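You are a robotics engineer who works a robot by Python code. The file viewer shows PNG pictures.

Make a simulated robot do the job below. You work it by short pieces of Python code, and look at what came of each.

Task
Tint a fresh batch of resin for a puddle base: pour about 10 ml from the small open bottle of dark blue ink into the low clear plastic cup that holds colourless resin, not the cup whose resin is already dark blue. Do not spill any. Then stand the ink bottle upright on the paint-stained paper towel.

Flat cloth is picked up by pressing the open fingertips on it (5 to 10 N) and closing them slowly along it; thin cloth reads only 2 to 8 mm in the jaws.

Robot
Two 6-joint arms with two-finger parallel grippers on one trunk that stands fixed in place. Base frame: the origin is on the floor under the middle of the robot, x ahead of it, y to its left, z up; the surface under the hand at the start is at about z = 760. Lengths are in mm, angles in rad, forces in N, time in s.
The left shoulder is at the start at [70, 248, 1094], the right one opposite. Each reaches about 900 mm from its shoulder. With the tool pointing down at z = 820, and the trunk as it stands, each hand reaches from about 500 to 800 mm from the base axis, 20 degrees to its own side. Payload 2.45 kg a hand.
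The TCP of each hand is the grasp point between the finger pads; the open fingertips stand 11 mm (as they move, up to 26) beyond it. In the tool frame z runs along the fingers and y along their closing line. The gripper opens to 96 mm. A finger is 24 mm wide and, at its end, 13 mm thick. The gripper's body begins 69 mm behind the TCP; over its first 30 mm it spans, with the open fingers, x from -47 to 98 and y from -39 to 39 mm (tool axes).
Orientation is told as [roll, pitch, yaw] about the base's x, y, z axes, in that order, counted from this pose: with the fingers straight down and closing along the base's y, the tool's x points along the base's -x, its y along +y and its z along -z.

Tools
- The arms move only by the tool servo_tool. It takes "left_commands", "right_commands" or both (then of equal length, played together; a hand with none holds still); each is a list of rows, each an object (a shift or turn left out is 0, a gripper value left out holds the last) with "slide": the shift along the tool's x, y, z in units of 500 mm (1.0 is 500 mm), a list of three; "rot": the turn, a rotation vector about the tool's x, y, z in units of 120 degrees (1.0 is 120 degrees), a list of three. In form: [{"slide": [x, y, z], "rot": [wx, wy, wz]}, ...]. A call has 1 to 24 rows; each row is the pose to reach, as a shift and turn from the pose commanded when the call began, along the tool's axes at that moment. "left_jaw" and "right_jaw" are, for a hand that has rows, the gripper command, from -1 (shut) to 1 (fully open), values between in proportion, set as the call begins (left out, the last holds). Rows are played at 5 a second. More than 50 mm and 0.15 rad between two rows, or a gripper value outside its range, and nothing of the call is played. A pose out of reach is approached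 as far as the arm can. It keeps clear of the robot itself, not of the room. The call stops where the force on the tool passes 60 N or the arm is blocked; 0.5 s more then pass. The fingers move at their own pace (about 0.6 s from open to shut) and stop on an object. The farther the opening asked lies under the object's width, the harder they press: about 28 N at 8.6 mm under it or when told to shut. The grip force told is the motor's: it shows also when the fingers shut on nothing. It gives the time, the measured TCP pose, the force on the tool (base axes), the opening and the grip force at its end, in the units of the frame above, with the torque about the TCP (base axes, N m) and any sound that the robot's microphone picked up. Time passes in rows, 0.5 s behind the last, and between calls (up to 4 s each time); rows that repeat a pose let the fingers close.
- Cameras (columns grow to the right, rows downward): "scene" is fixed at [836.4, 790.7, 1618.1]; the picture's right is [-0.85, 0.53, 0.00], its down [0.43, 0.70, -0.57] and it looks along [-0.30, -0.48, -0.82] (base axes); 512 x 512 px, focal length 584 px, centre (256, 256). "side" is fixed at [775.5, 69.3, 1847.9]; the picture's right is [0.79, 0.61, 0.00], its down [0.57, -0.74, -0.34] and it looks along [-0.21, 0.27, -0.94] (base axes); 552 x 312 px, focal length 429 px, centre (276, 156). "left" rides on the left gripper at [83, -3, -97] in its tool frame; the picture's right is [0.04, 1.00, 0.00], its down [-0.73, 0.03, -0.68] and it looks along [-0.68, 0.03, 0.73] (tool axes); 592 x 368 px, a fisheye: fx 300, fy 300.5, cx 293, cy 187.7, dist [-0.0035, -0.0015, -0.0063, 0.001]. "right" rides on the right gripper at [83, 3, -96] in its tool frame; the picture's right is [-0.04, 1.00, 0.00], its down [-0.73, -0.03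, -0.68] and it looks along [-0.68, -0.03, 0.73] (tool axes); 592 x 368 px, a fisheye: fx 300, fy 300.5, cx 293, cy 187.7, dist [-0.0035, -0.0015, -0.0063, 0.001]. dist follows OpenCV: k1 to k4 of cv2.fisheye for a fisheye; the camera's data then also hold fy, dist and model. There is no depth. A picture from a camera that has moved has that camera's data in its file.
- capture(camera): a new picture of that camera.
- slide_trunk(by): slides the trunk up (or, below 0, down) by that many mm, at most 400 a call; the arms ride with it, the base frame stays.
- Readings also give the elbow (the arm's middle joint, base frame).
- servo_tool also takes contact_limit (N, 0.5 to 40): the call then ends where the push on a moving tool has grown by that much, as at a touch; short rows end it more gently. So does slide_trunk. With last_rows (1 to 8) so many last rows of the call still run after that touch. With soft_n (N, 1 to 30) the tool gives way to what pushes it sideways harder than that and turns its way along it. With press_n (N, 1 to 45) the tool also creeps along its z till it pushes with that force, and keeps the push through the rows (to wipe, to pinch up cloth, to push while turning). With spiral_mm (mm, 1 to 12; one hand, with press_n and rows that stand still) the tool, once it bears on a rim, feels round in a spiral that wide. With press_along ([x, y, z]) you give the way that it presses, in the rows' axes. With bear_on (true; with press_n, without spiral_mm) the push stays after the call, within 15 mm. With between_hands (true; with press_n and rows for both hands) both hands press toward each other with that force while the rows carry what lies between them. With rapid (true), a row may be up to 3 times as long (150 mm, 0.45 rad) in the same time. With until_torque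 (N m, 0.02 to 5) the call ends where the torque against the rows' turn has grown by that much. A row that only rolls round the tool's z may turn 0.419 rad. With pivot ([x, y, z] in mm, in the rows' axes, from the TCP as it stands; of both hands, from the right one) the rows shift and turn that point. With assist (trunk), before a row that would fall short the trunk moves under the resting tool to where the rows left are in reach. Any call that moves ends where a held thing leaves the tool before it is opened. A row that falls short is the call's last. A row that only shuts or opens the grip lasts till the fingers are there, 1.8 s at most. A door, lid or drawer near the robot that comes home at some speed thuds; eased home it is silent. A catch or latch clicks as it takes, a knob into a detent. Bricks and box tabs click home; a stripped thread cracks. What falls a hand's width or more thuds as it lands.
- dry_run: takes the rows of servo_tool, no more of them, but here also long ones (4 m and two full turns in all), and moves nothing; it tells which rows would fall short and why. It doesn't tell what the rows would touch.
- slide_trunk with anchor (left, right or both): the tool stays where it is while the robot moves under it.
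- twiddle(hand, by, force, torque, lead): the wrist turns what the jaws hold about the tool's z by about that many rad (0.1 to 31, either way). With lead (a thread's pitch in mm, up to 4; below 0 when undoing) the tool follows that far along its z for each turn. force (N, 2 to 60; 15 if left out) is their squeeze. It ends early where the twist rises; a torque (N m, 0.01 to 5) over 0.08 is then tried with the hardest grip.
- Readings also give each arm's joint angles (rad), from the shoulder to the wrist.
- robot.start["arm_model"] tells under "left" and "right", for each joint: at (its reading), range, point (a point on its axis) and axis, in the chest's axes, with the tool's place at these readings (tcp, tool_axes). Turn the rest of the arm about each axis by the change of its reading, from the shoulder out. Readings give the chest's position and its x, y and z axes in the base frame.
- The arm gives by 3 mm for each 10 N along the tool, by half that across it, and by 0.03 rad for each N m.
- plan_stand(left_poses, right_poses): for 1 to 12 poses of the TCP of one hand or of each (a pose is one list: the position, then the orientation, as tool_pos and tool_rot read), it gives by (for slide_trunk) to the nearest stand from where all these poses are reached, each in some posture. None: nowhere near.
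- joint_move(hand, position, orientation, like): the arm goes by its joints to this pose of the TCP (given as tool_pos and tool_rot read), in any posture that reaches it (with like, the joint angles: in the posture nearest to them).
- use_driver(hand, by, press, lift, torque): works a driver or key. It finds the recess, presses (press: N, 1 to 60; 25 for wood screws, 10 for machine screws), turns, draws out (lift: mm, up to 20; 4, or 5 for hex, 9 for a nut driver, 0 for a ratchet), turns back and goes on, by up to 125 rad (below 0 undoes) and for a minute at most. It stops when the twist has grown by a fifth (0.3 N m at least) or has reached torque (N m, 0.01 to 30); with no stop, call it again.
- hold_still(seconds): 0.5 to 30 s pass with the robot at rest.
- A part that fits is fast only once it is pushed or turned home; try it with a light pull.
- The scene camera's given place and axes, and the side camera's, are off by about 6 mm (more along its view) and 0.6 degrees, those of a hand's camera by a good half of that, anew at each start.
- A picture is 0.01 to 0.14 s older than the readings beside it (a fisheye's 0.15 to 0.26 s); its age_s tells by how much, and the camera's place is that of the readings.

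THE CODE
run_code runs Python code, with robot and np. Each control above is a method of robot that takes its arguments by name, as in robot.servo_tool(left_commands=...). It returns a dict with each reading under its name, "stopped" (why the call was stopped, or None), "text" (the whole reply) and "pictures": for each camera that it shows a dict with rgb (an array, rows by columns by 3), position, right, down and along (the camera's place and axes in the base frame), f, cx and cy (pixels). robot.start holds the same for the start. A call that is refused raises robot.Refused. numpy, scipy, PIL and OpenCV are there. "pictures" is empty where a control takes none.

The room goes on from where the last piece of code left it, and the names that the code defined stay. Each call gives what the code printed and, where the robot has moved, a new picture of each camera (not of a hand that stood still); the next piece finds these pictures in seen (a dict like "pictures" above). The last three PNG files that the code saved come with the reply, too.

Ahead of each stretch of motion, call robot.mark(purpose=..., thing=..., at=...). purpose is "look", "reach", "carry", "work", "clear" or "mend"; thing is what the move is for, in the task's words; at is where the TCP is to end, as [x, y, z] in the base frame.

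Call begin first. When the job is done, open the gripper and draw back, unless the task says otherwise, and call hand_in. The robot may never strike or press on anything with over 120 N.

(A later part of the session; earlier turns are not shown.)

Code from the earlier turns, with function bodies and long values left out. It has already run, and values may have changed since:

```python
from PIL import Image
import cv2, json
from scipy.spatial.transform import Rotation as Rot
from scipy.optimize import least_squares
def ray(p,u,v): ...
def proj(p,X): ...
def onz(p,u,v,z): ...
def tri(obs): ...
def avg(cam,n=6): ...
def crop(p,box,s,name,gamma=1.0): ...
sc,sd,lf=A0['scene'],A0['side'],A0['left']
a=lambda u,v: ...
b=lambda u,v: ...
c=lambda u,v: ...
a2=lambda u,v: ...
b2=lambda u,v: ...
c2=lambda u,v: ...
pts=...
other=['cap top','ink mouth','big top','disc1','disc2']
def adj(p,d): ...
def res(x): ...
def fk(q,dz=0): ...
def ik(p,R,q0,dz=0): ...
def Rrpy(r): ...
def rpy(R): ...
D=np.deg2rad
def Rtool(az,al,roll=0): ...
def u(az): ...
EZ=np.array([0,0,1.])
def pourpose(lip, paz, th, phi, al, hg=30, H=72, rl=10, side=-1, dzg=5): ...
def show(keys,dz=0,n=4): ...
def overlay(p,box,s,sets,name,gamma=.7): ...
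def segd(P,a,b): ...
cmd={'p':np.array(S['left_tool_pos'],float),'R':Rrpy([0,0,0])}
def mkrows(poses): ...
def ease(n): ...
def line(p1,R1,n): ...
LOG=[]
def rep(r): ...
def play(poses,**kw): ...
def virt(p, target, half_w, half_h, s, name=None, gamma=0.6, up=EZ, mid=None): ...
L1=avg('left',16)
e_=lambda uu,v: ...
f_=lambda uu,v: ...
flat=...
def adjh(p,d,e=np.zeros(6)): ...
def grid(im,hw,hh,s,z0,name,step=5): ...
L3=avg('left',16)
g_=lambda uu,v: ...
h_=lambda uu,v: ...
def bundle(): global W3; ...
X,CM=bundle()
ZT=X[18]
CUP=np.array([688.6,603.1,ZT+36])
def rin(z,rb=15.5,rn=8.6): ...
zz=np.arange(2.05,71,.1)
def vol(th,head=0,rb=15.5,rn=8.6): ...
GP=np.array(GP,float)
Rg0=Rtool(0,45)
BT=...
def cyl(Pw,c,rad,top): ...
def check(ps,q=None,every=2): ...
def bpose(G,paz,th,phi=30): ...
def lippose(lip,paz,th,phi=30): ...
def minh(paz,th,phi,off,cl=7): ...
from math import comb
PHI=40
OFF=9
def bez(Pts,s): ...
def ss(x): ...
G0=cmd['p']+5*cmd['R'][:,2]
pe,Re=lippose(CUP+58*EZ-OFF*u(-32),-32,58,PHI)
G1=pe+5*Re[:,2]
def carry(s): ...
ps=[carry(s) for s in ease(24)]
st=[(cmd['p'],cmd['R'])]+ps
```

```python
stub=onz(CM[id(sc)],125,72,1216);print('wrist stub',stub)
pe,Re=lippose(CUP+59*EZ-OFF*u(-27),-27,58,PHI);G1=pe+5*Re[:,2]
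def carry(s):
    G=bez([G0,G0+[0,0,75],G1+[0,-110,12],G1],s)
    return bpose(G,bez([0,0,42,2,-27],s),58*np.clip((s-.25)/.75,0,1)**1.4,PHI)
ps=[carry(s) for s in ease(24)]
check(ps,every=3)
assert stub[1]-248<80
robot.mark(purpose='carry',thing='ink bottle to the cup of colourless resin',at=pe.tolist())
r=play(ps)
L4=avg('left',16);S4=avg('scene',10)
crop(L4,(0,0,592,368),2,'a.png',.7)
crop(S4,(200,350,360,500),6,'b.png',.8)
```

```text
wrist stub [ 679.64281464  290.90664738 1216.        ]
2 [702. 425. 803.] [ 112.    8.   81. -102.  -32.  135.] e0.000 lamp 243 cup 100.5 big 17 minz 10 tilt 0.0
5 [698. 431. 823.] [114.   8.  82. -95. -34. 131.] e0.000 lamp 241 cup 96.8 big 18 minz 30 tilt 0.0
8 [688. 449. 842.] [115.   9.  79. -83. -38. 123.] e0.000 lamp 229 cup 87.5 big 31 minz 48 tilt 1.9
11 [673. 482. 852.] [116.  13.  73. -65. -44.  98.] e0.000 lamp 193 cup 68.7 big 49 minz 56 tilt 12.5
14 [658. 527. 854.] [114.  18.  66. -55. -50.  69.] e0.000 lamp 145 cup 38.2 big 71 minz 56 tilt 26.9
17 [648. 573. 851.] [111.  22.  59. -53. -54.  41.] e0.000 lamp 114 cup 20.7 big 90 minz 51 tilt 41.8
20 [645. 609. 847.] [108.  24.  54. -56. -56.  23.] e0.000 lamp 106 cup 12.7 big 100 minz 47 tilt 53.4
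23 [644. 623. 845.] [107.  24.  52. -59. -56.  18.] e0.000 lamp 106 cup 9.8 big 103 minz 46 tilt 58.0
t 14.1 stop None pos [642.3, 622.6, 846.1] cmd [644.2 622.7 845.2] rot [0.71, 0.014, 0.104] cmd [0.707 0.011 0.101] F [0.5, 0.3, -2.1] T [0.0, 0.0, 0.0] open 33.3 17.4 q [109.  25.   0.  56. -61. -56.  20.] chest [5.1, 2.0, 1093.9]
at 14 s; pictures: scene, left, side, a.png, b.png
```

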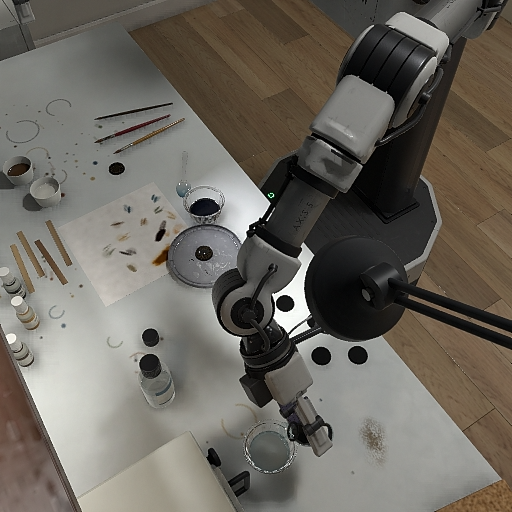

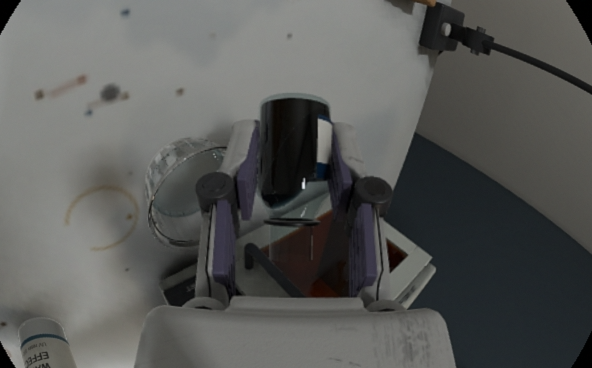

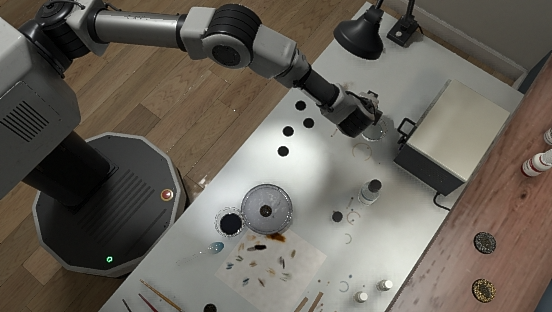

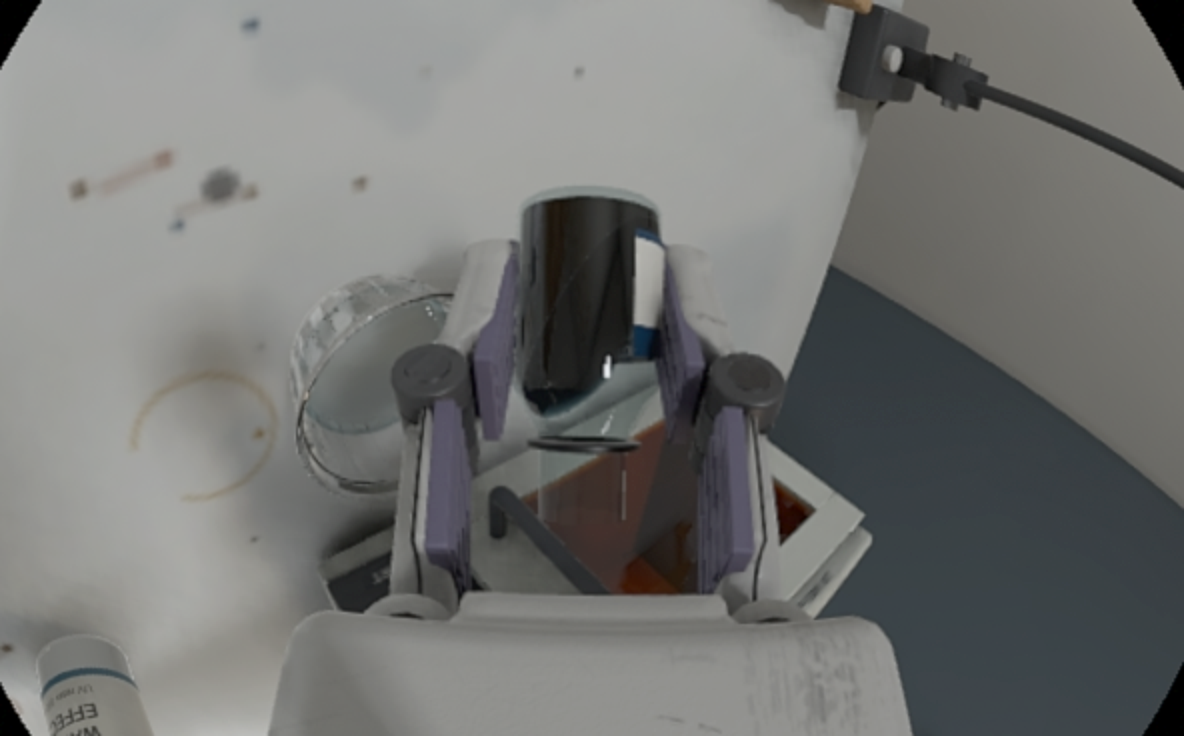

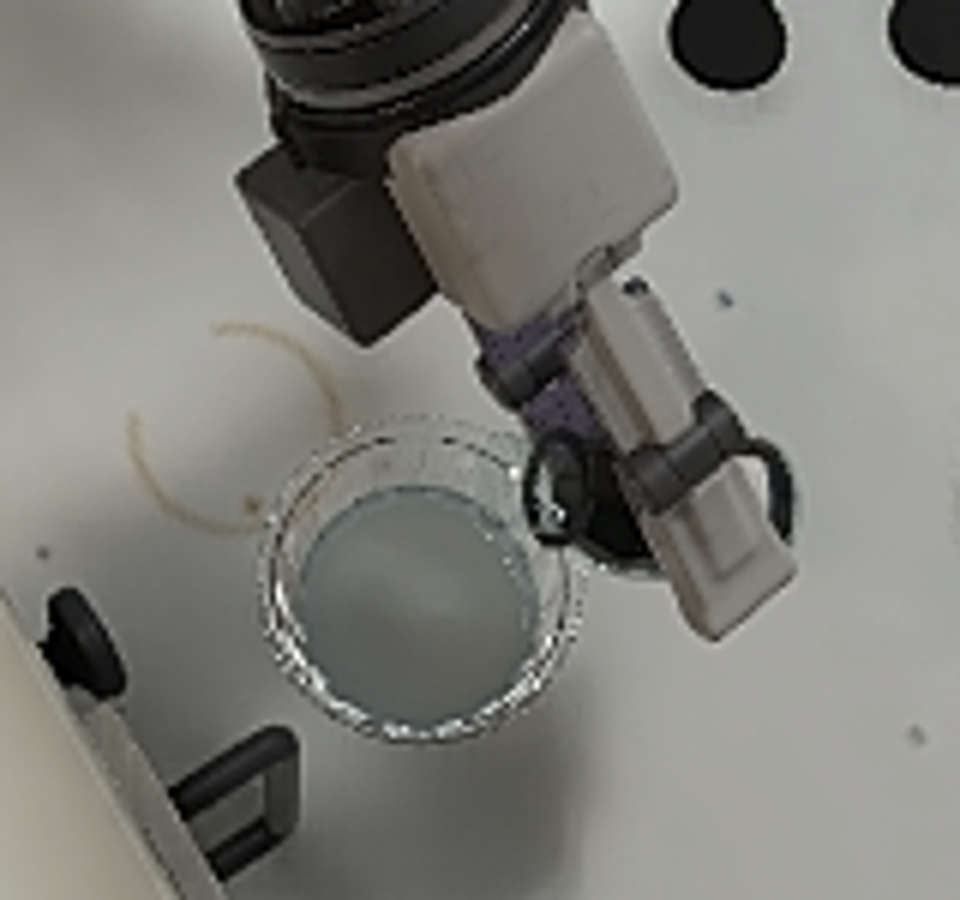

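```python
def blob(p,uv,rad=5):
    g=p['rgbf'].mean(2);uv=np.array(uv,float);yy,xx=np.mgrid[:g.shape[0],:g.shape[1]]
    for _ in range(6):
        d=np.hypot(xx+.5-uv[0],yy+.5-uv[1]);m=d<rad
        bg=np.percentile(g[(d>rad)&(d<rad+3)],60);w=np.clip(bg-g,0,None)*m;w=np.clip(w-.5*w.max(),0,None)
        uv=np.array([((xx+.5)*w).sum(),((yy+.5)*w).sum()])/w.sum()
    return uv
for k,(uu,v,rad) in {'greyspot':(221,185,11),'ringdot':(258,434,4),'dot3':(360,183,5),'red1':(164,158,5),'br1':(78,189,6),'blue3':(177,225,4),'dot2':(254,538,4),'dot5':(578,72,5),'browndot':(7,648,3)}.items():
    uv=blob(L4,(uu/2,v/2),rad);pts[k].append((L4,*uv))
pts['blue4']=[a(1053,499),b(234,187),(L4,*blob(L4,(125,12),6)),g_(1002,168)];flat.append('blue4');names=flat+other
hands=[lf,L1,L3,L4];X,CM=bundle();ZT=X[18]
Cm=tri([(CM[id(p)],uu,v) for p,uu,v in pts['cup rim']])[0];print(Cm,W3['ink mouth'])
def circ(c,r,n=48): return np.array([np.array(c)+r*u(t) for t in np.linspace(0,360,n)])
P4,R4=np.array(r['left_tool_pos']),Rrpy(r['left_tool_rot'])
def surf(P,R,V):
    Rb=R@Rg0.T;base=P+5*R[:,2]-28*Rb[:,2];n=Rb.T@EZ;th=np.rad2deg(np.arccos(n[2]))
    from scipy.optimize import brentq
    hd=brentq(lambda h:vol(th,h)-V,-70,30);t=D(th);e=np.array([n[0],n[1],0]);e/=np.linalg.norm(e);f=np.cross(EZ,e);out=[]
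    for z in np.arange(2,71,1.):
        d=-8.6+((71-z)*np.cos(t)+hd)/np.sin(t);rr=rin(z)
        if abs(d)<rr: out+=[base+Rb@(z*EZ+d*e+s*np.sqrt(rr*rr-d*d)*f) for s in(-1,1)]
    return np.array(out)
CUP=np.array([Cm[0]+.5,Cm[1]-.1,ZT+36])
sets=[(circ(CUP,38.5),(255,0,0)),(circ(CUP-24.7*EZ,29),(0,0,255)),(P4+BT[[*range(24),*range(144,192)]]@R4.T,(0,255,0)),(surf(P4,R4,20.5),(255,255,0))]
overlay(CM[id(L4)],(130,80,350,280),5,sets,'a.png',.55)
overlay(adj(S4,X[:6]),(230,390,350,490),9,sets[:3],'b.png')
print(CUP,P4+R4@Re.T@(np.array([688.6,603.1,797.5])+59*EZ-OFF*u(-27)-pe))
```

```text
35.66766838231219 [[-1.4438  2.599  -2.7681  0.0064 -0.0002 -0.0066]
 [-3.5644 -2.8269 -2.8167  0.0045  0.002   0.0035]
 [-2.0066  1.0449 -4.7414 -0.0073 -0.0006  0.001 ]] 760.8029226531229 [[ 0.5969  0.919   0.0944  0.0007 -0.0016  0.0015]
 [ 0.3938 -0.4942 -0.586  -0.0001  0.0007 -0.0028]
 [-0.3744 -1.0383 -0.1251  0.0007  0.0009 -0.0004]
 [-0.1292  0.4001  0.885   0.0008 -0.0022  0.0007]] [ 12.3  46.4 -27.2  13.   61.3 -36.5  11.7  33.6 -24. ]
[688.  602.6 793.1] [704.32173483 426.95199884 819.05453793]
[688.5        602.5        796.80292265] [678.75409107 607.17888249 857.27143657]
at 14 s; pictures: a.png, b.png
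```

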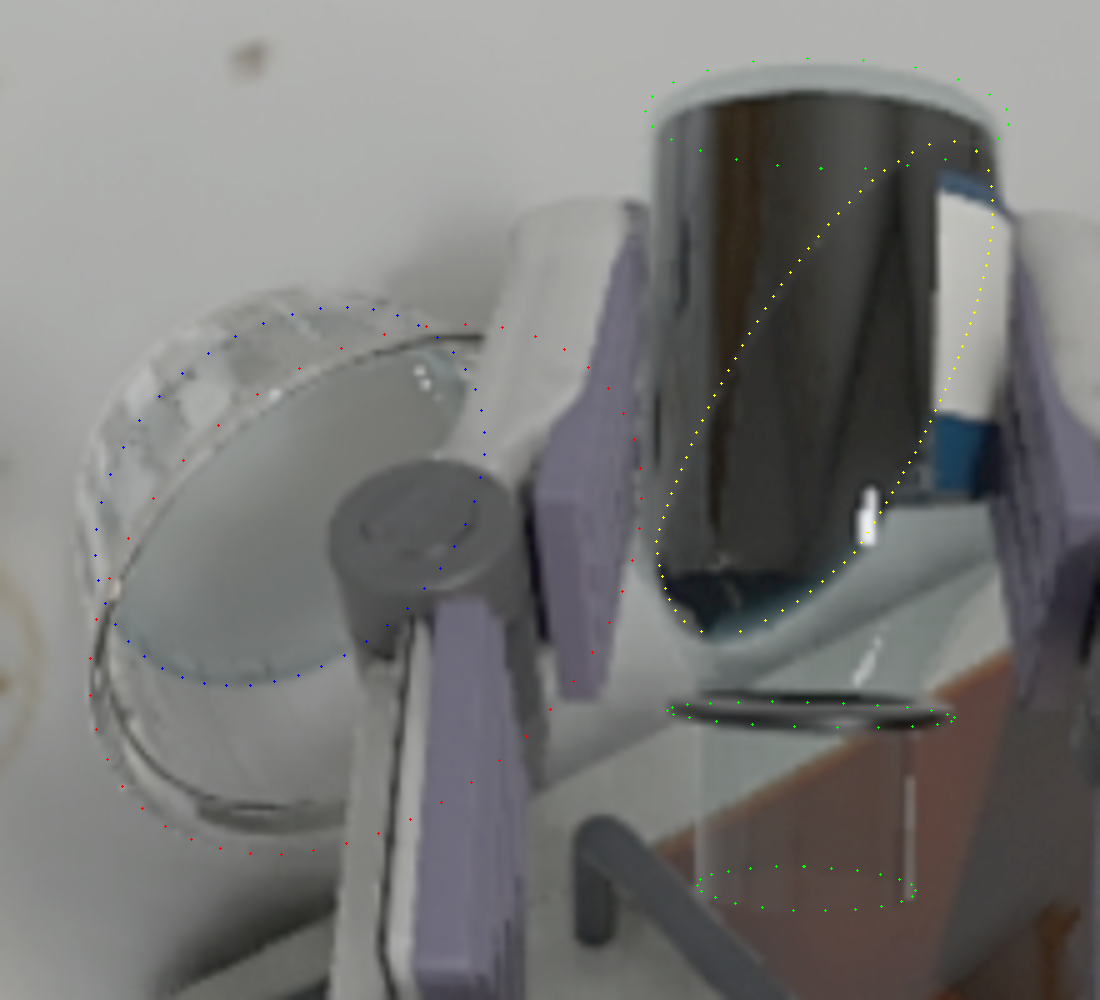

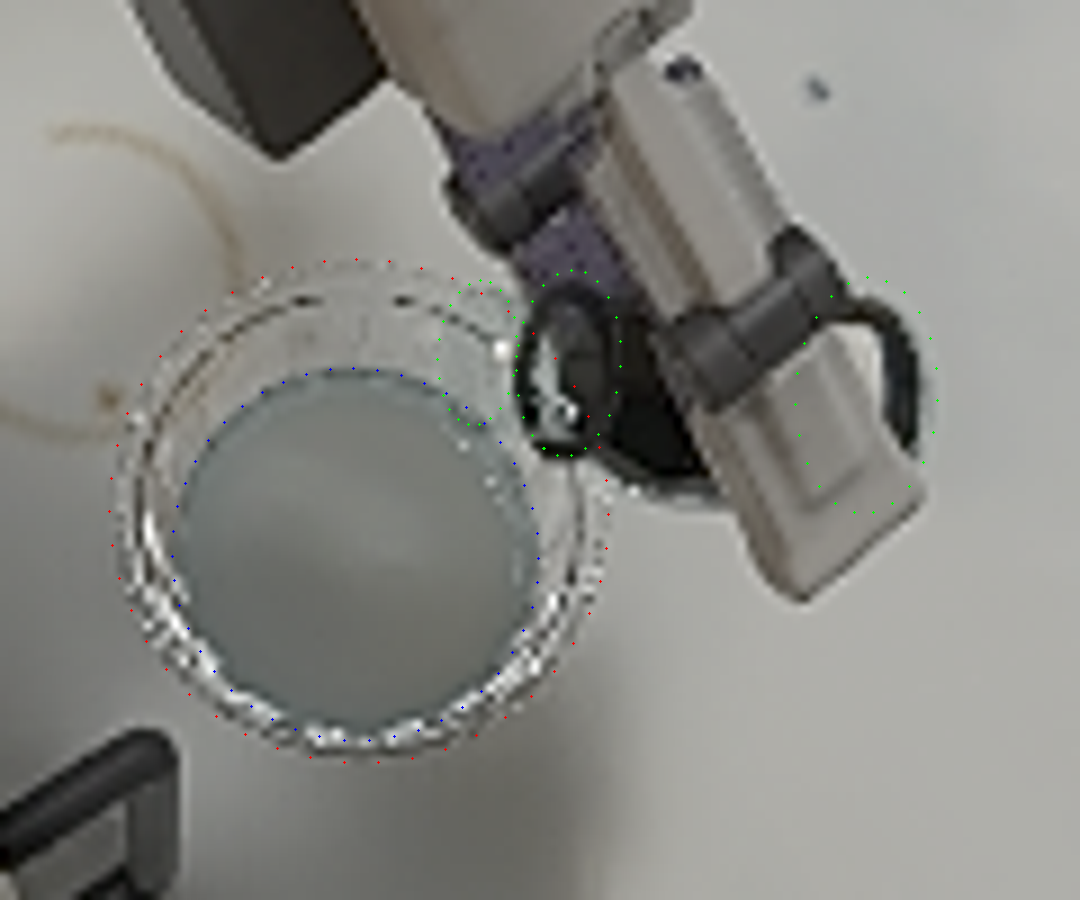

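```python
from scipy.interpolate import PchipInterpolator as PC
fh=PC([58,65,70,75,80,86,92],[59.7,53.5,48,41,34.5,28,24]);fa=PC([58,77,84,92],[-27,-44,-48,-49])
def pour(th): 
    az=float(fa(th));return lippose(CUP+float(fh(th))*EZ-OFF*u(az)+[1,0,0],az,th,PHI)
TH=58.
def tilt(th1,n,hold=0,**kw):
    global TH
    ps=[pour(TH+(th1-TH)*s) for s in ease(n)];ps+=[ps[-1]]*hold
    r=play(ps,**kw);TH=th1;return r
def mtilt(r): return np.rad2deg(np.arccos((Rrpy(r['left_tool_rot'])@Rg0.T)[2,2]))
def pnp(L,keys=('greyspot','dot3','red1','br1','blue3','ringdot','dot2','dot5','blue4')):
    c0=adjh(L,X[12:18]);ob=[]
    for k in keys:
        uv=proj(c0,W3[k])[0]
        if not(8<uv[0]<584 and 8<uv[1]<360): continue
        try: b_=blob(L,uv,{'greyspot':11,'br1':6,'blue4':6,'ringdot':4,'blue3':4}.get(k,5))
        except Exception: continue
        if np.linalg.norm(b_-uv)<7: ob.append((k,b_))
    f=lambda d:np.r_[d[:3]/1.5,d[3:]/.005,np.concatenate([(proj(adj(c0,d),W3[k])[0]-b_)/.25 for k,b_ in ob])]
    s=least_squares(f,np.zeros(6),x_scale='jac',loss='cauchy');print('pnp',s.x.round(3),{k:(s.fun[6+2*i:8+2*i]*.25).round(1).tolist() for i,(k,_) in enumerate(ob)})
    return adj(c0,s.x)
def view(r,V,dh=0):
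    L=avg('left',12);Sx=avg('scene',8);P,R=np.array(r['left_tool_pos']),Rrpy(r['left_tool_rot']);cL=pnp(L)
    sets=[(circ(CUP,38.5),(255,0,0)),(circ(CUP-24.7*EZ,29),(0,128,255)),(circ(CUP-(24.7-3.7)*EZ,29.9),(255,0,255)),(P+BT[168:]@R.T,(0,255,0)),(surf(P,R,V),(255,255,0))]
    overlay(cL,(110,90,350,300),5,sets,'a.png',.55);overlay(adj(Sx,X[:6]),(230,400,340,500),9,sets[:4],'b.png');print('tilt',mtilt(r));return L,cL,Sx
check([pour(t) for t in range(58,92,3)],every=1)
robot.mark(purpose='work',thing='pour ink into the cup of colourless resin',at=pour(85)[0].tolist())
r=tilt(77,16);L5,cL5,S5=view(r,20.5)
```

```text
0 [645. 622. 845.] [106.  24.  52. -58. -56.  18.] e0.000 lamp 106 cup 10.5 big 102 minz 46 tilt 58.0
1 [646. 625. 845.] [106.  24.  52. -60. -56.  15.] e0.000 lamp 110 cup 9.4 big 97 minz 45 tilt 61.0
2 [647. 627. 844.] [105.  24.  52. -63. -56.  13.] e0.000 lamp 114 cup 8.2 big 93 minz 44 tilt 64.0
3 [648. 630. 843.] [105.  23.  52. -65. -56.  11.] e0.000 lamp 118 cup 7.3 big 89 minz 43 tilt 67.0
4 [649. 632. 842.] [104.  23.  52. -67. -57.  10.] e0.000 lamp 124 cup 7.0 big 85 minz 41 tilt 70.0
5 [650. 633. 840.] [103.  23.  52. -69. -57.   9.] e0.000 lamp 130 cup 7.4 big 81 minz 39 tilt 73.0
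6 [651. 635. 838.] [102.  22.  51. -72. -57.   8.] e0.000 lamp 136 cup 7.5 big 78 minz 37 tilt 76.0
7 [653. 636. 836.] [101.  22.  51. -74. -58.   7.] e0.000 lamp 142 cup 7.5 big 77 minz 35 tilt 79.0
8 [654. 637. 835.] [101.  21.  51. -77. -58.   6.] e0.000 lamp 148 cup 7.4 big 76 minz 34 tilt 82.0
9 [655. 637. 833.] [ 99.  21.  50. -78. -60.   5.] e0.000 lamp 156 cup 7.2 big 75 minz 33 tilt 85.0
10 [655. 637. 833.] [ 98.  20.  48. -79. -61.   4.] e0.000 lamp 163 cup 7.6 big 73 minz 33 tilt 88.0
11 [656. 637. 833.] [ 96.  20.  47. -80. -63.   3.] e0.000 lamp 171 cup 8.1 big 70 minz 33 tilt 91.0
t 17.7 stop None pos [649.9, 634.9, 838.6] cmd [651.7 635.3 837.2] rot [0.887, 0.287, -0.167] cmd [ 0.892  0.288 -0.168] F [-0.1, 0.1, 0.1] T [0.0, 0.0, 0.0] open 33.3 16.9 q [104.  23.   0.  55. -74. -57.  10.] chest [5.2, 2.0, 1093.9]
pnp [-0.057 -0.271  1.941  0.002  0.     0.001] {'greyspot': [-0.2, -0.2], 'dot3': [-0.0, 0.1], 'red1': [0.3, -0.0], 'br1': [-0.1, -0.0], 'blue3': [0.1, 0.0], 'ringdot': [0.1, 0.3], 'dot2': [-1.6, -0.1], 'dot5': [0.0, -0.1], 'blue4': [-0.0, 0.1]}
tilt 76.80468215452382
at 18 s; pictures: scene, left, side, a.png, b.png
```

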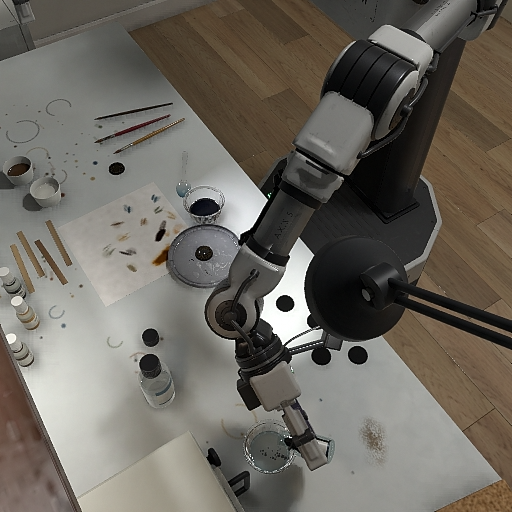

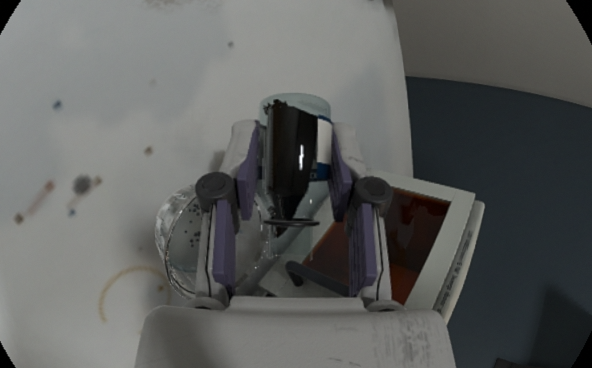

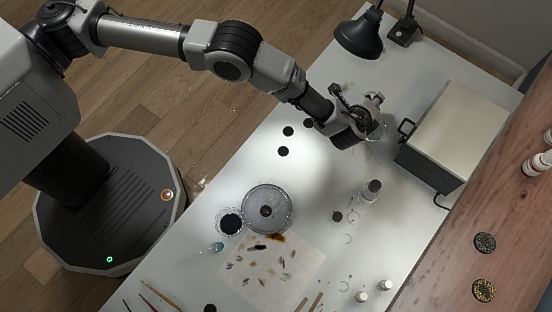

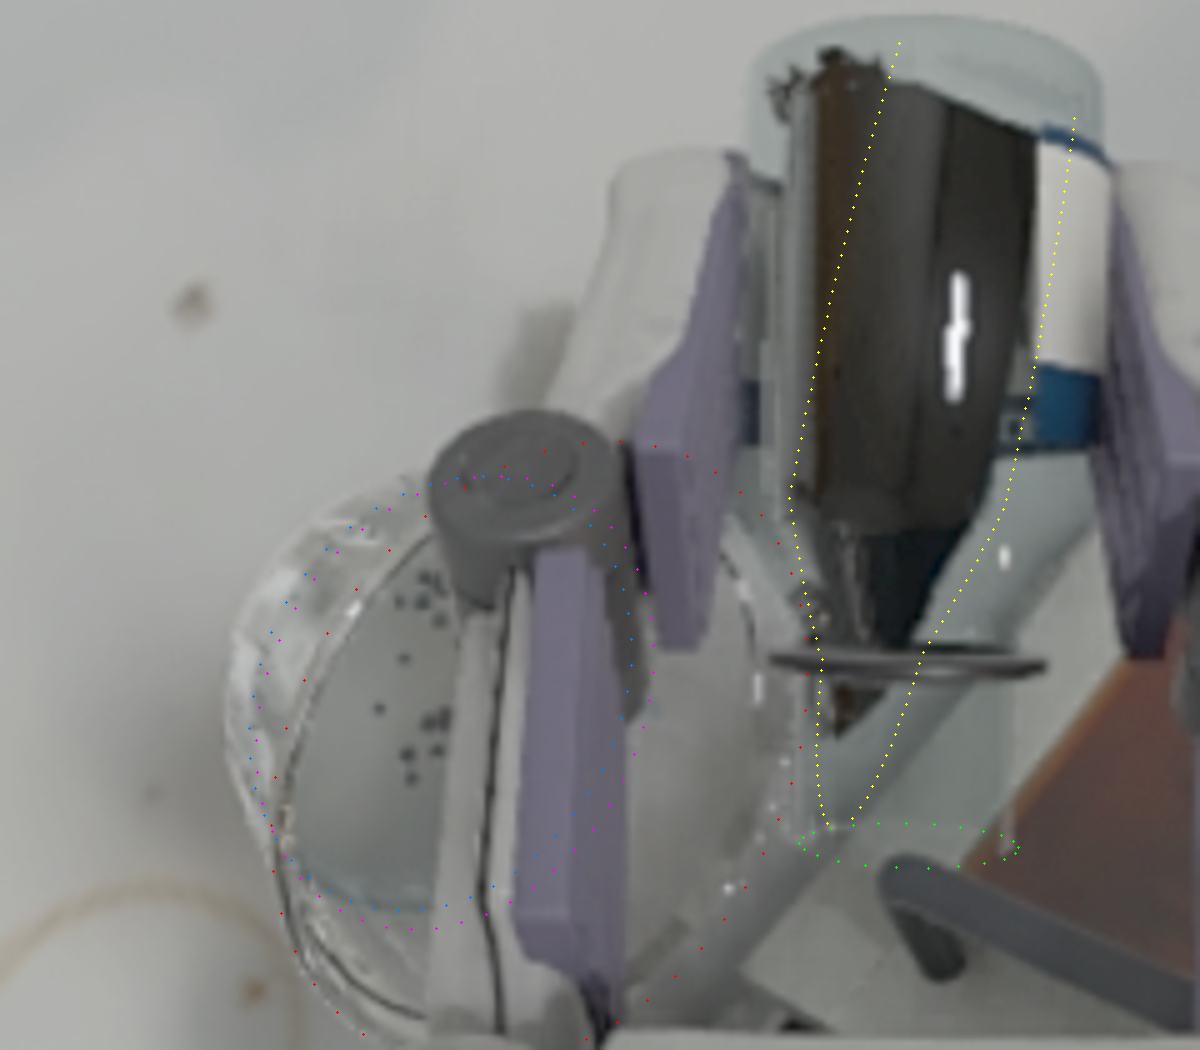

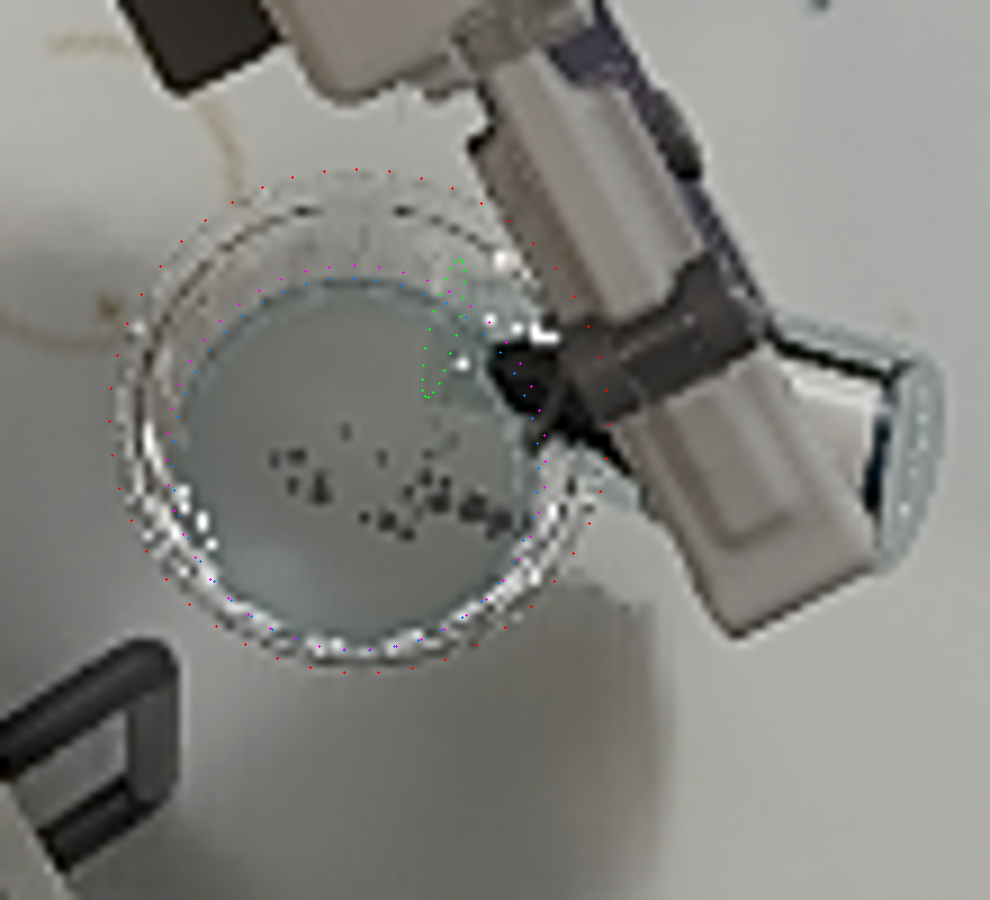

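```python
print(r['text'])
def rcup(h): return 29+(h-11.3)*.235
def unwrap(p,azs,hs):
    Xw=np.array([[[CUP[0]+rcup(h)*np.cos(D(a_)),CUP[1]+rcup(h)*np.sin(D(a_)),ZT+h] for a_ in azs] for h in hs])
    uv=proj(p,Xw.reshape(-1,3)).reshape(len(hs),len(azs),2).astype(np.float32)-.5
    return cv2.remap(p['rgbf'].astype(np.float32),uv[...,0],uv[...,1],cv2.INTER_CUBIC)
def wall(ps,name,a0=-70,a1=120,lo=70,hi=150):
    azs=np.arange(a0,a1,.2);hs=np.arange(24,4,-1/15);out=[]
    for p in ps:
        im=np.ascontiguousarray(np.clip((unwrap(p,azs,hs)-lo)/(hi-lo)*255,0,255).astype(np.uint8))
        for h in range(5,24):
            for a_ in range(a0,a1,10): cv2.circle(im,(int((a_-a0)*5),int((24-h)*15)),1,(255,0,0),-1)
            cv2.putText(im,str(h),(2,int((24-h)*15)+4),0,.35,(255,255,0))
        for a_ in range(a0,a1,10): cv2.putText(im,str(a_),(int((a_-a0)*5)-8,10),0,.35,(255,255,0))
        out.append(im)
    Image.fromarray(np.vstack(out)).save(name)
wall([CM[id(L4)],cL5],'a.png')
wall([adj(S4,X[:6]),adj(S5,X[:6])],'b.png',140,330)
crop(L5,(140,80,350,310),5,'c.png',.6)
```

```text
time_s: 17.7
left_tool_pos: [649.9, 634.9, 838.6]
left_tool_rot: [0.887, 0.287, -0.167]
left_wrist_force: [-0.1, 0.1, 0.1]
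left_wrist_torque: [0.0, 0.0, 0.0]
left_opening: 33.3
left_finger_force: 16.9
left_joint angles: [1.82, 0.393, 0.0, 0.962, -1.3, -0.997, 0.168]
left_elbow: [416.2, 392.7, 1149.5]
right_tool_pos: [678.9, -247.5, 1009.9]
right_tool_rot: [-0.002, 0.003, -0.003]
right_wrist_force: [-0.2, 0.0, 0.0]
right_wrist_torque: [0.01, 0.0, 0.02]
right_opening: 95.9
right_finger_force: 0.1
right_joint angles: [2.278, 0.0, 0.0, 1.112, -0.002, -1.162, 0.002]
right_elbow: [378.2, -246.4, 1313.7]
left joints allow a turn about the tool's z of: [3.142, -2.793]
trunk travel left (down, up): [-579.0, 261.0]
chest position: [5.2, 2.0, 1093.9]
chest axes: [[1.0, 0.0, -0.005], [0.0, 1.0, -0.0011], [0.005, 0.0011, 1.0]]
at 18 s; pictures: a.png, b.png, c.png
```

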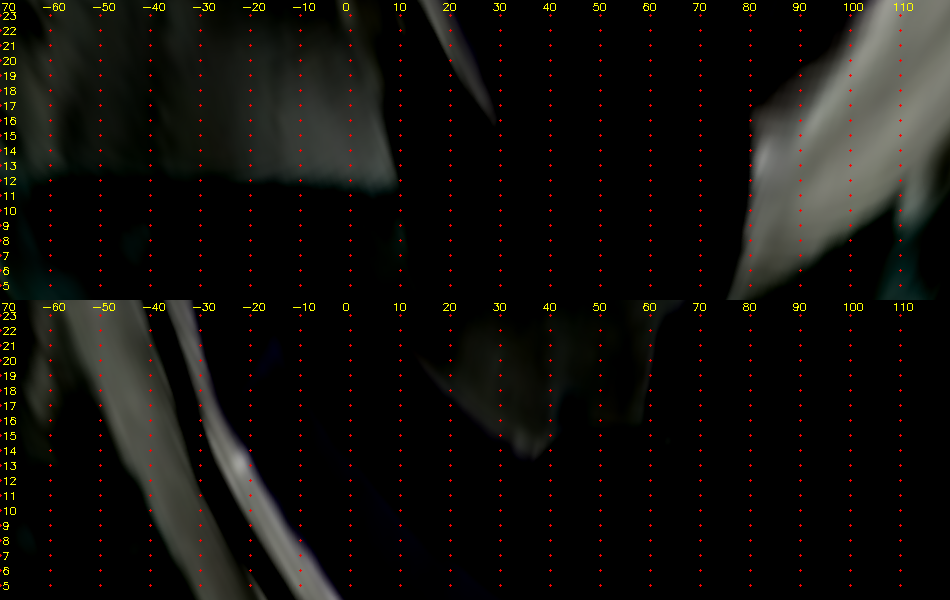

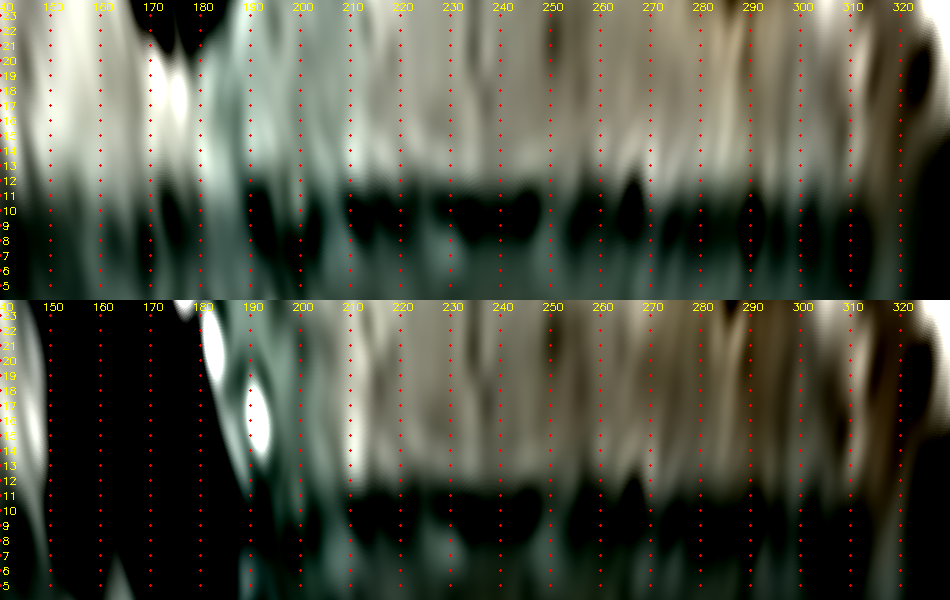

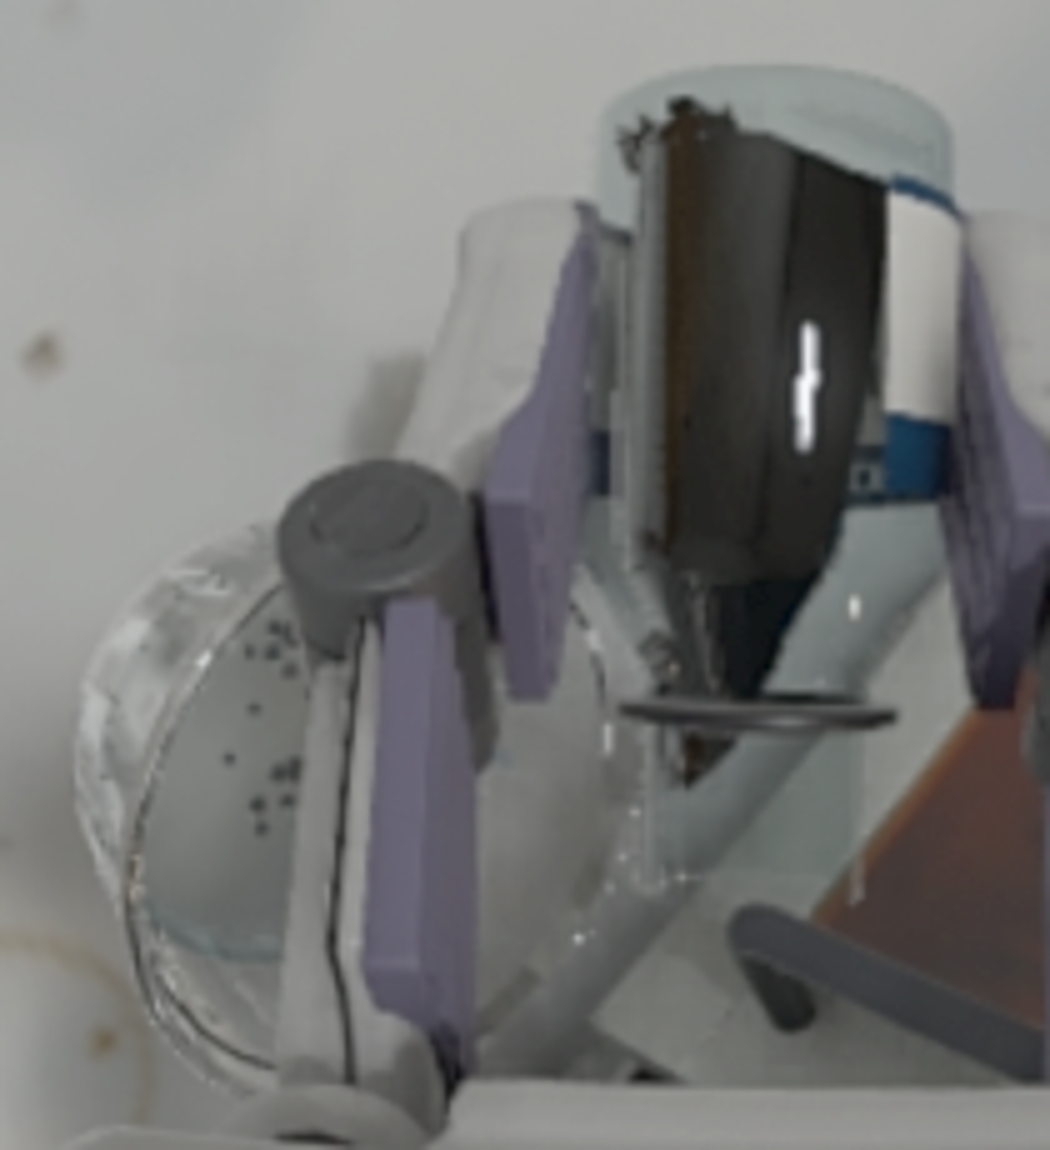

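```python
def topv(p,c,z,hw,s,g=.7):
    xs=(np.arange(int(2*hw*s))+.5)/s-hw
    Xw=np.stack(np.broadcast_arrays(c[0]+xs[None,:],c[1]-xs[:,None],z),-1)
    uv=proj(p,Xw.reshape(-1,3)).reshape(len(xs),len(xs),2).astype(np.float32)-.5
    im=cv2.remap(p['rgbf'].astype(np.float32),uv[...,0],uv[...,1],cv2.INTER_CUBIC)
    return (255*(np.clip(im,0,255)/255)**g).astype(np.uint8)
cS5=adj(S5,X[:6])
Image.fromarray(np.vstack([np.hstack([topv(p,CUP,z,42,6,g) for p,g in((cL5,.55),(cS5,.8))]) for z in(ZT+12,ZT+2)])).save('a.png')
D5=avg('side',8);crop(D5,(335,85,405,160),12,'b.png',.7)
crop(S5,(220,395,360,505),8,'c.png',.7)
```

```text
at 18 s; pictures: a.png, b.png, c.png
```

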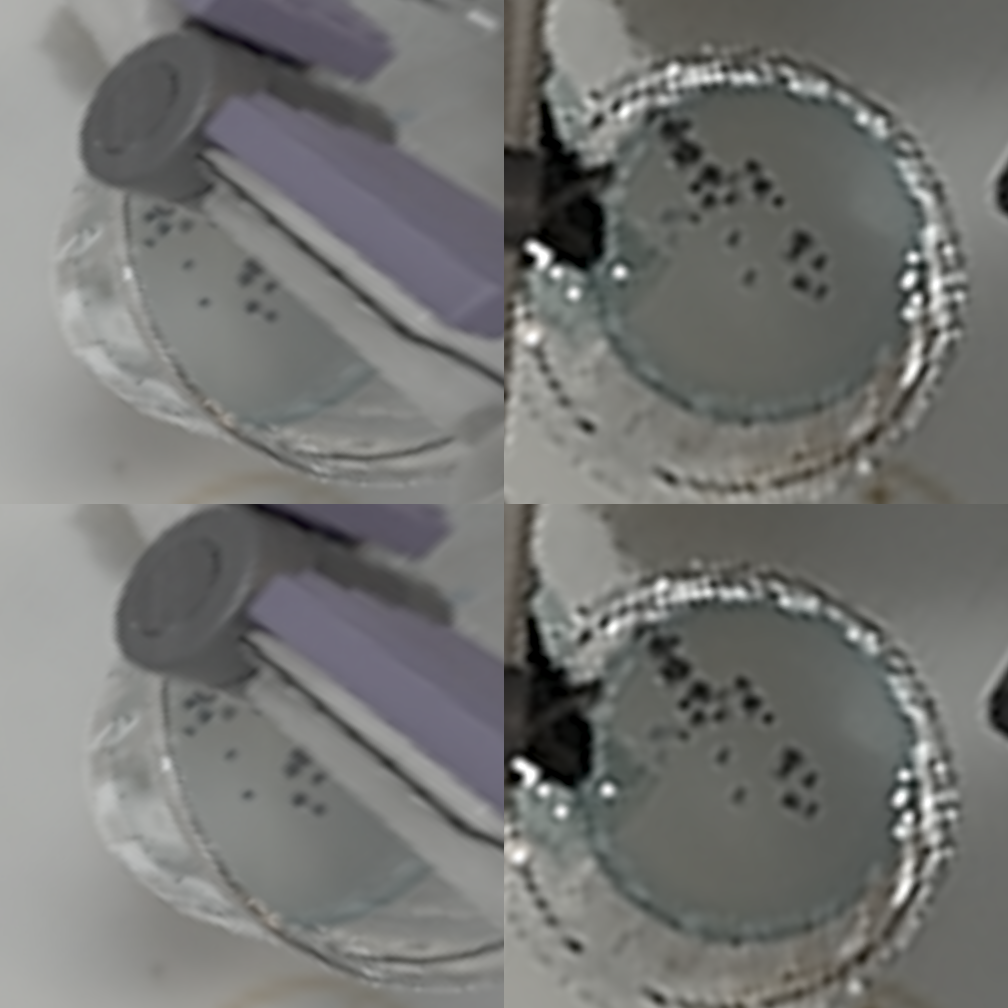

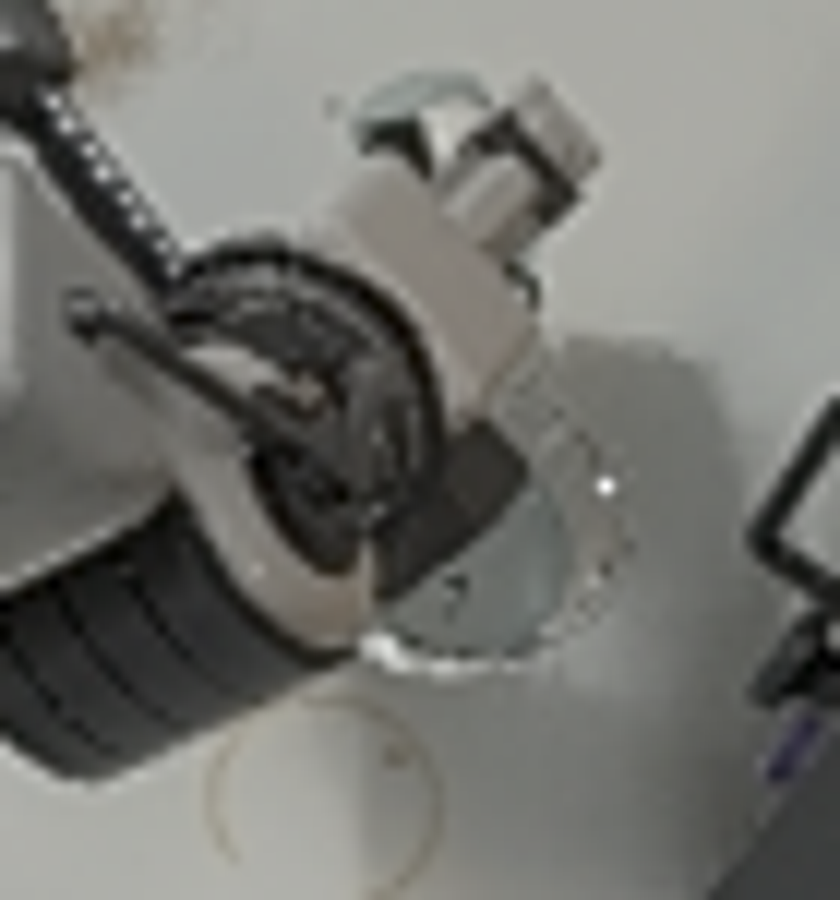

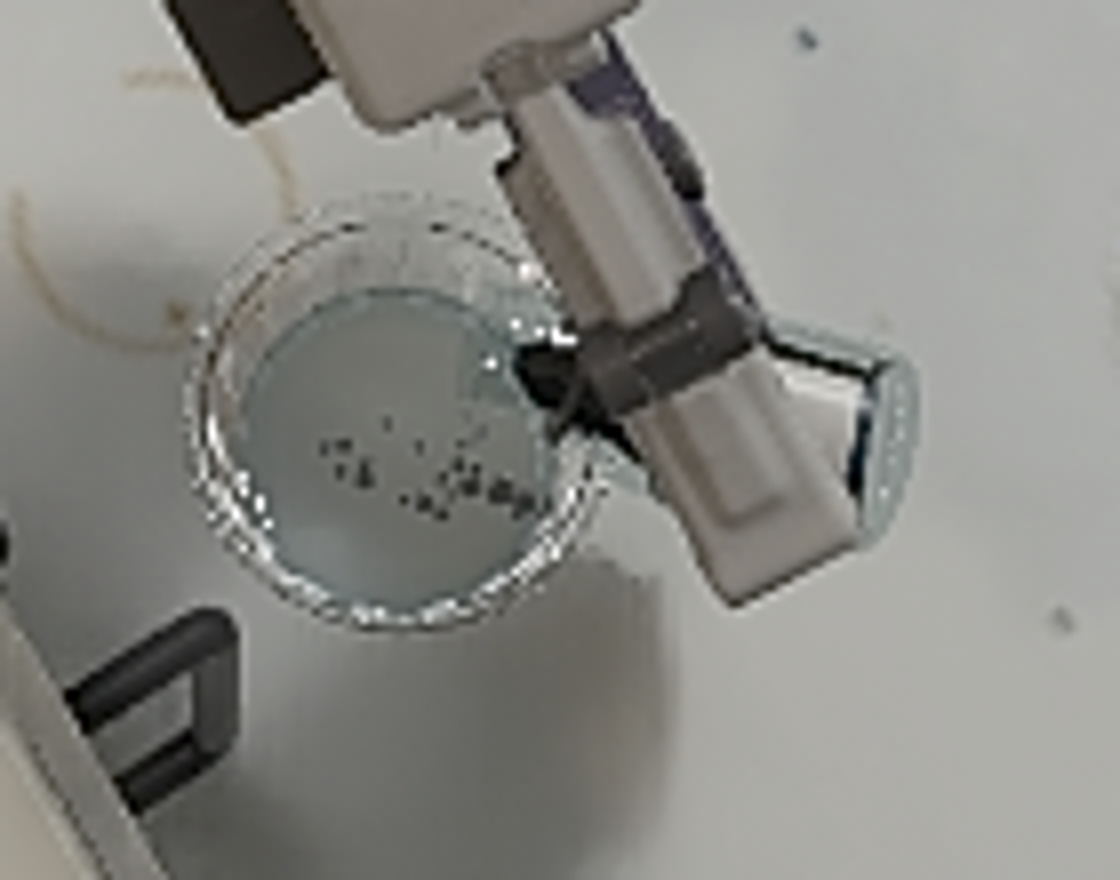

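```python
for off in(9,5,2,-2): print(off,[float(minh(-46,th,PHI,off,5)) for th in(77,80,83,86,90,94)])
P5,R5=np.array(r['left_tool_pos']),Rrpy(r['left_tool_rot'])
# camera fixed relative to the held bottle (from the grasp view)
c3=CM[id(L3)];Bb=np.array([W3['ink mouth'][0],W3['ink mouth'][1],ZT+1.3])-1.0*np.array([.78,-.626,0])
def bview(L,name=None,g=.55):
    c=dict(c3);c['rgbf']=L['rgbf'];im,_=virt(c,Bb+38*EZ,24,48,10,gamma=g);grid(im,24,48,10,38,'t.png');return np.array(Image.open('t.png'))
Image.fromarray(np.hstack([bview(L4),bview(L5)])).save('a.png')
import os;os.remove('t.png')
```

```text
9 [33.5, 30.0, 27.0, 23.5, 20.5, 18.5]
5 [38.5, 34.5, 31.0, 28.0, 24.0, 20.5]
2 [42.0, 38.0, 34.0, 30.5, 26.5, 23.0]
-2 [43.5, 41.0, 38.0, 34.0, 29.5, 25.5]
at 18 s; pictures: a.png
```

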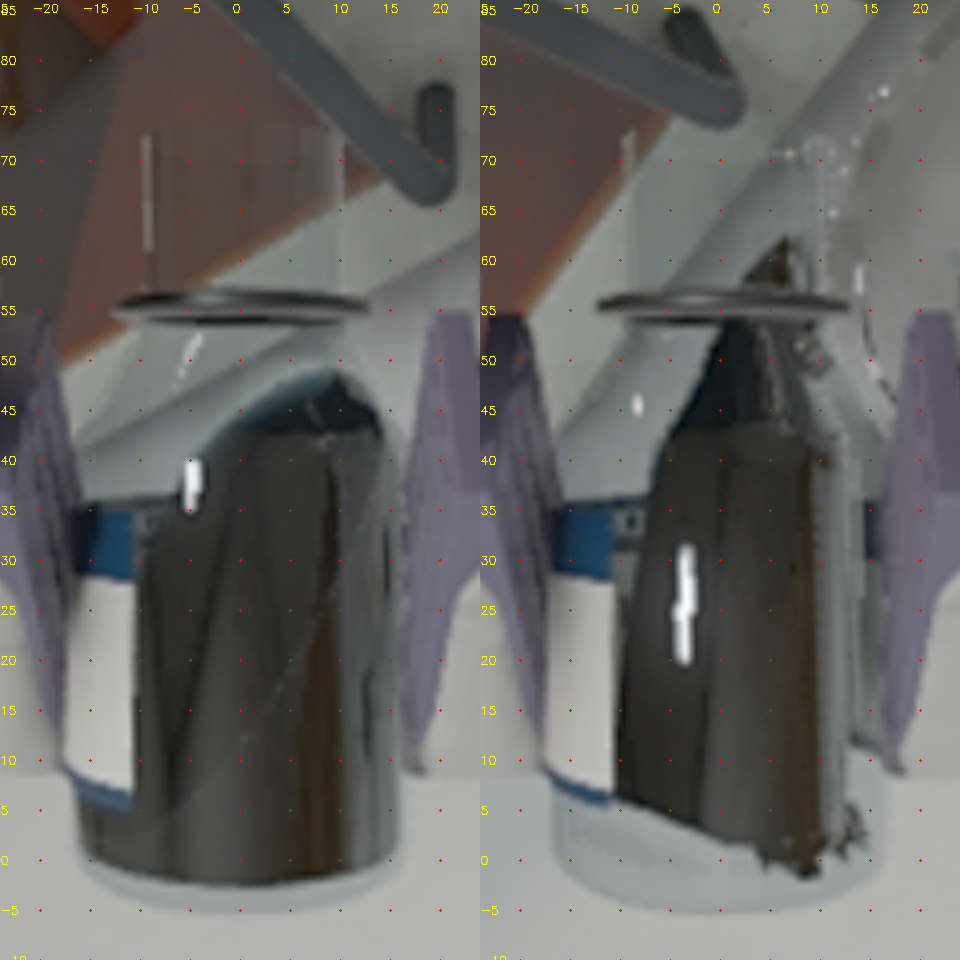

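```python
fh=PC([58,65,70,77,80,83,86,90,94],[59.7,53.5,48,38.4,38.3,35,31.5,27.5,24]);fo=PC([58,77,81,94],[9,9,2,2]);fa=PC([58,77,84,94],[-27,-44,-48,-49])
def pour(th): 
    az=float(fa(th));return lippose(CUP+float(fh(th))*EZ-float(fo(th))*u(az)+[1,0,0],az,th,PHI)
check([pour(t) for t in(78,79,80,81)],every=1)
r=tilt(81,8);L6,cL6,S6=view(r,19)
crop(L6,(140,80,350,310),5,'c.png',.6)
```

```text
0 [653. 635. 838.] [102.  22.  51. -73. -58.   7.] e0.000 lamp 140 cup 7.5 big 76 minz 37 tilt 78.0
1 [655. 634. 839.] [102.  21.  51. -74. -58.   6.] e0.000 lamp 143 cup 6.6 big 74 minz 38 tilt 79.0
2 [657. 632. 839.] [101.  21.  50. -74. -58.   6.] e0.000 lamp 145 cup 5.8 big 71 minz 38 tilt 80.0
3 [658. 632. 839.] [101.  21.  50. -75. -59.   6.] e0.000 lamp 148 cup 5.5 big 70 minz 38 tilt 81.0
t 20.3 stop None pos [656.6, 631.8, 839.9] cmd [658.2 631.8 839.4] rot [0.933, 0.342, -0.198] cmd [ 0.934  0.345 -0.203] F [0.0, -0.6, -0.6] T [0.01, 0.0, 0.0] open 33.3 16.6 q [103.  21.   0.  54. -77. -58.   8.] chest [5.2, 1.9, 1093.9]
pnp [ 0.882  0.085  1.908  0.001 -0.004 -0.001] {'greyspot': [-0.1, -0.2], 'dot3': [-0.1, 0.1], 'red1': [0.4, -0.1], 'br1': [-0.1, -0.0], 'blue3': [0.2, 0.1], 'ringdot': [-0.0, 0.1], 'dot5': [-0.0, -0.1], 'blue4': [0.0, 0.1]}
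tilt 80.82196852031096
at 27 s; pictures: scene, left, side, a.png, b.png, c.png
```

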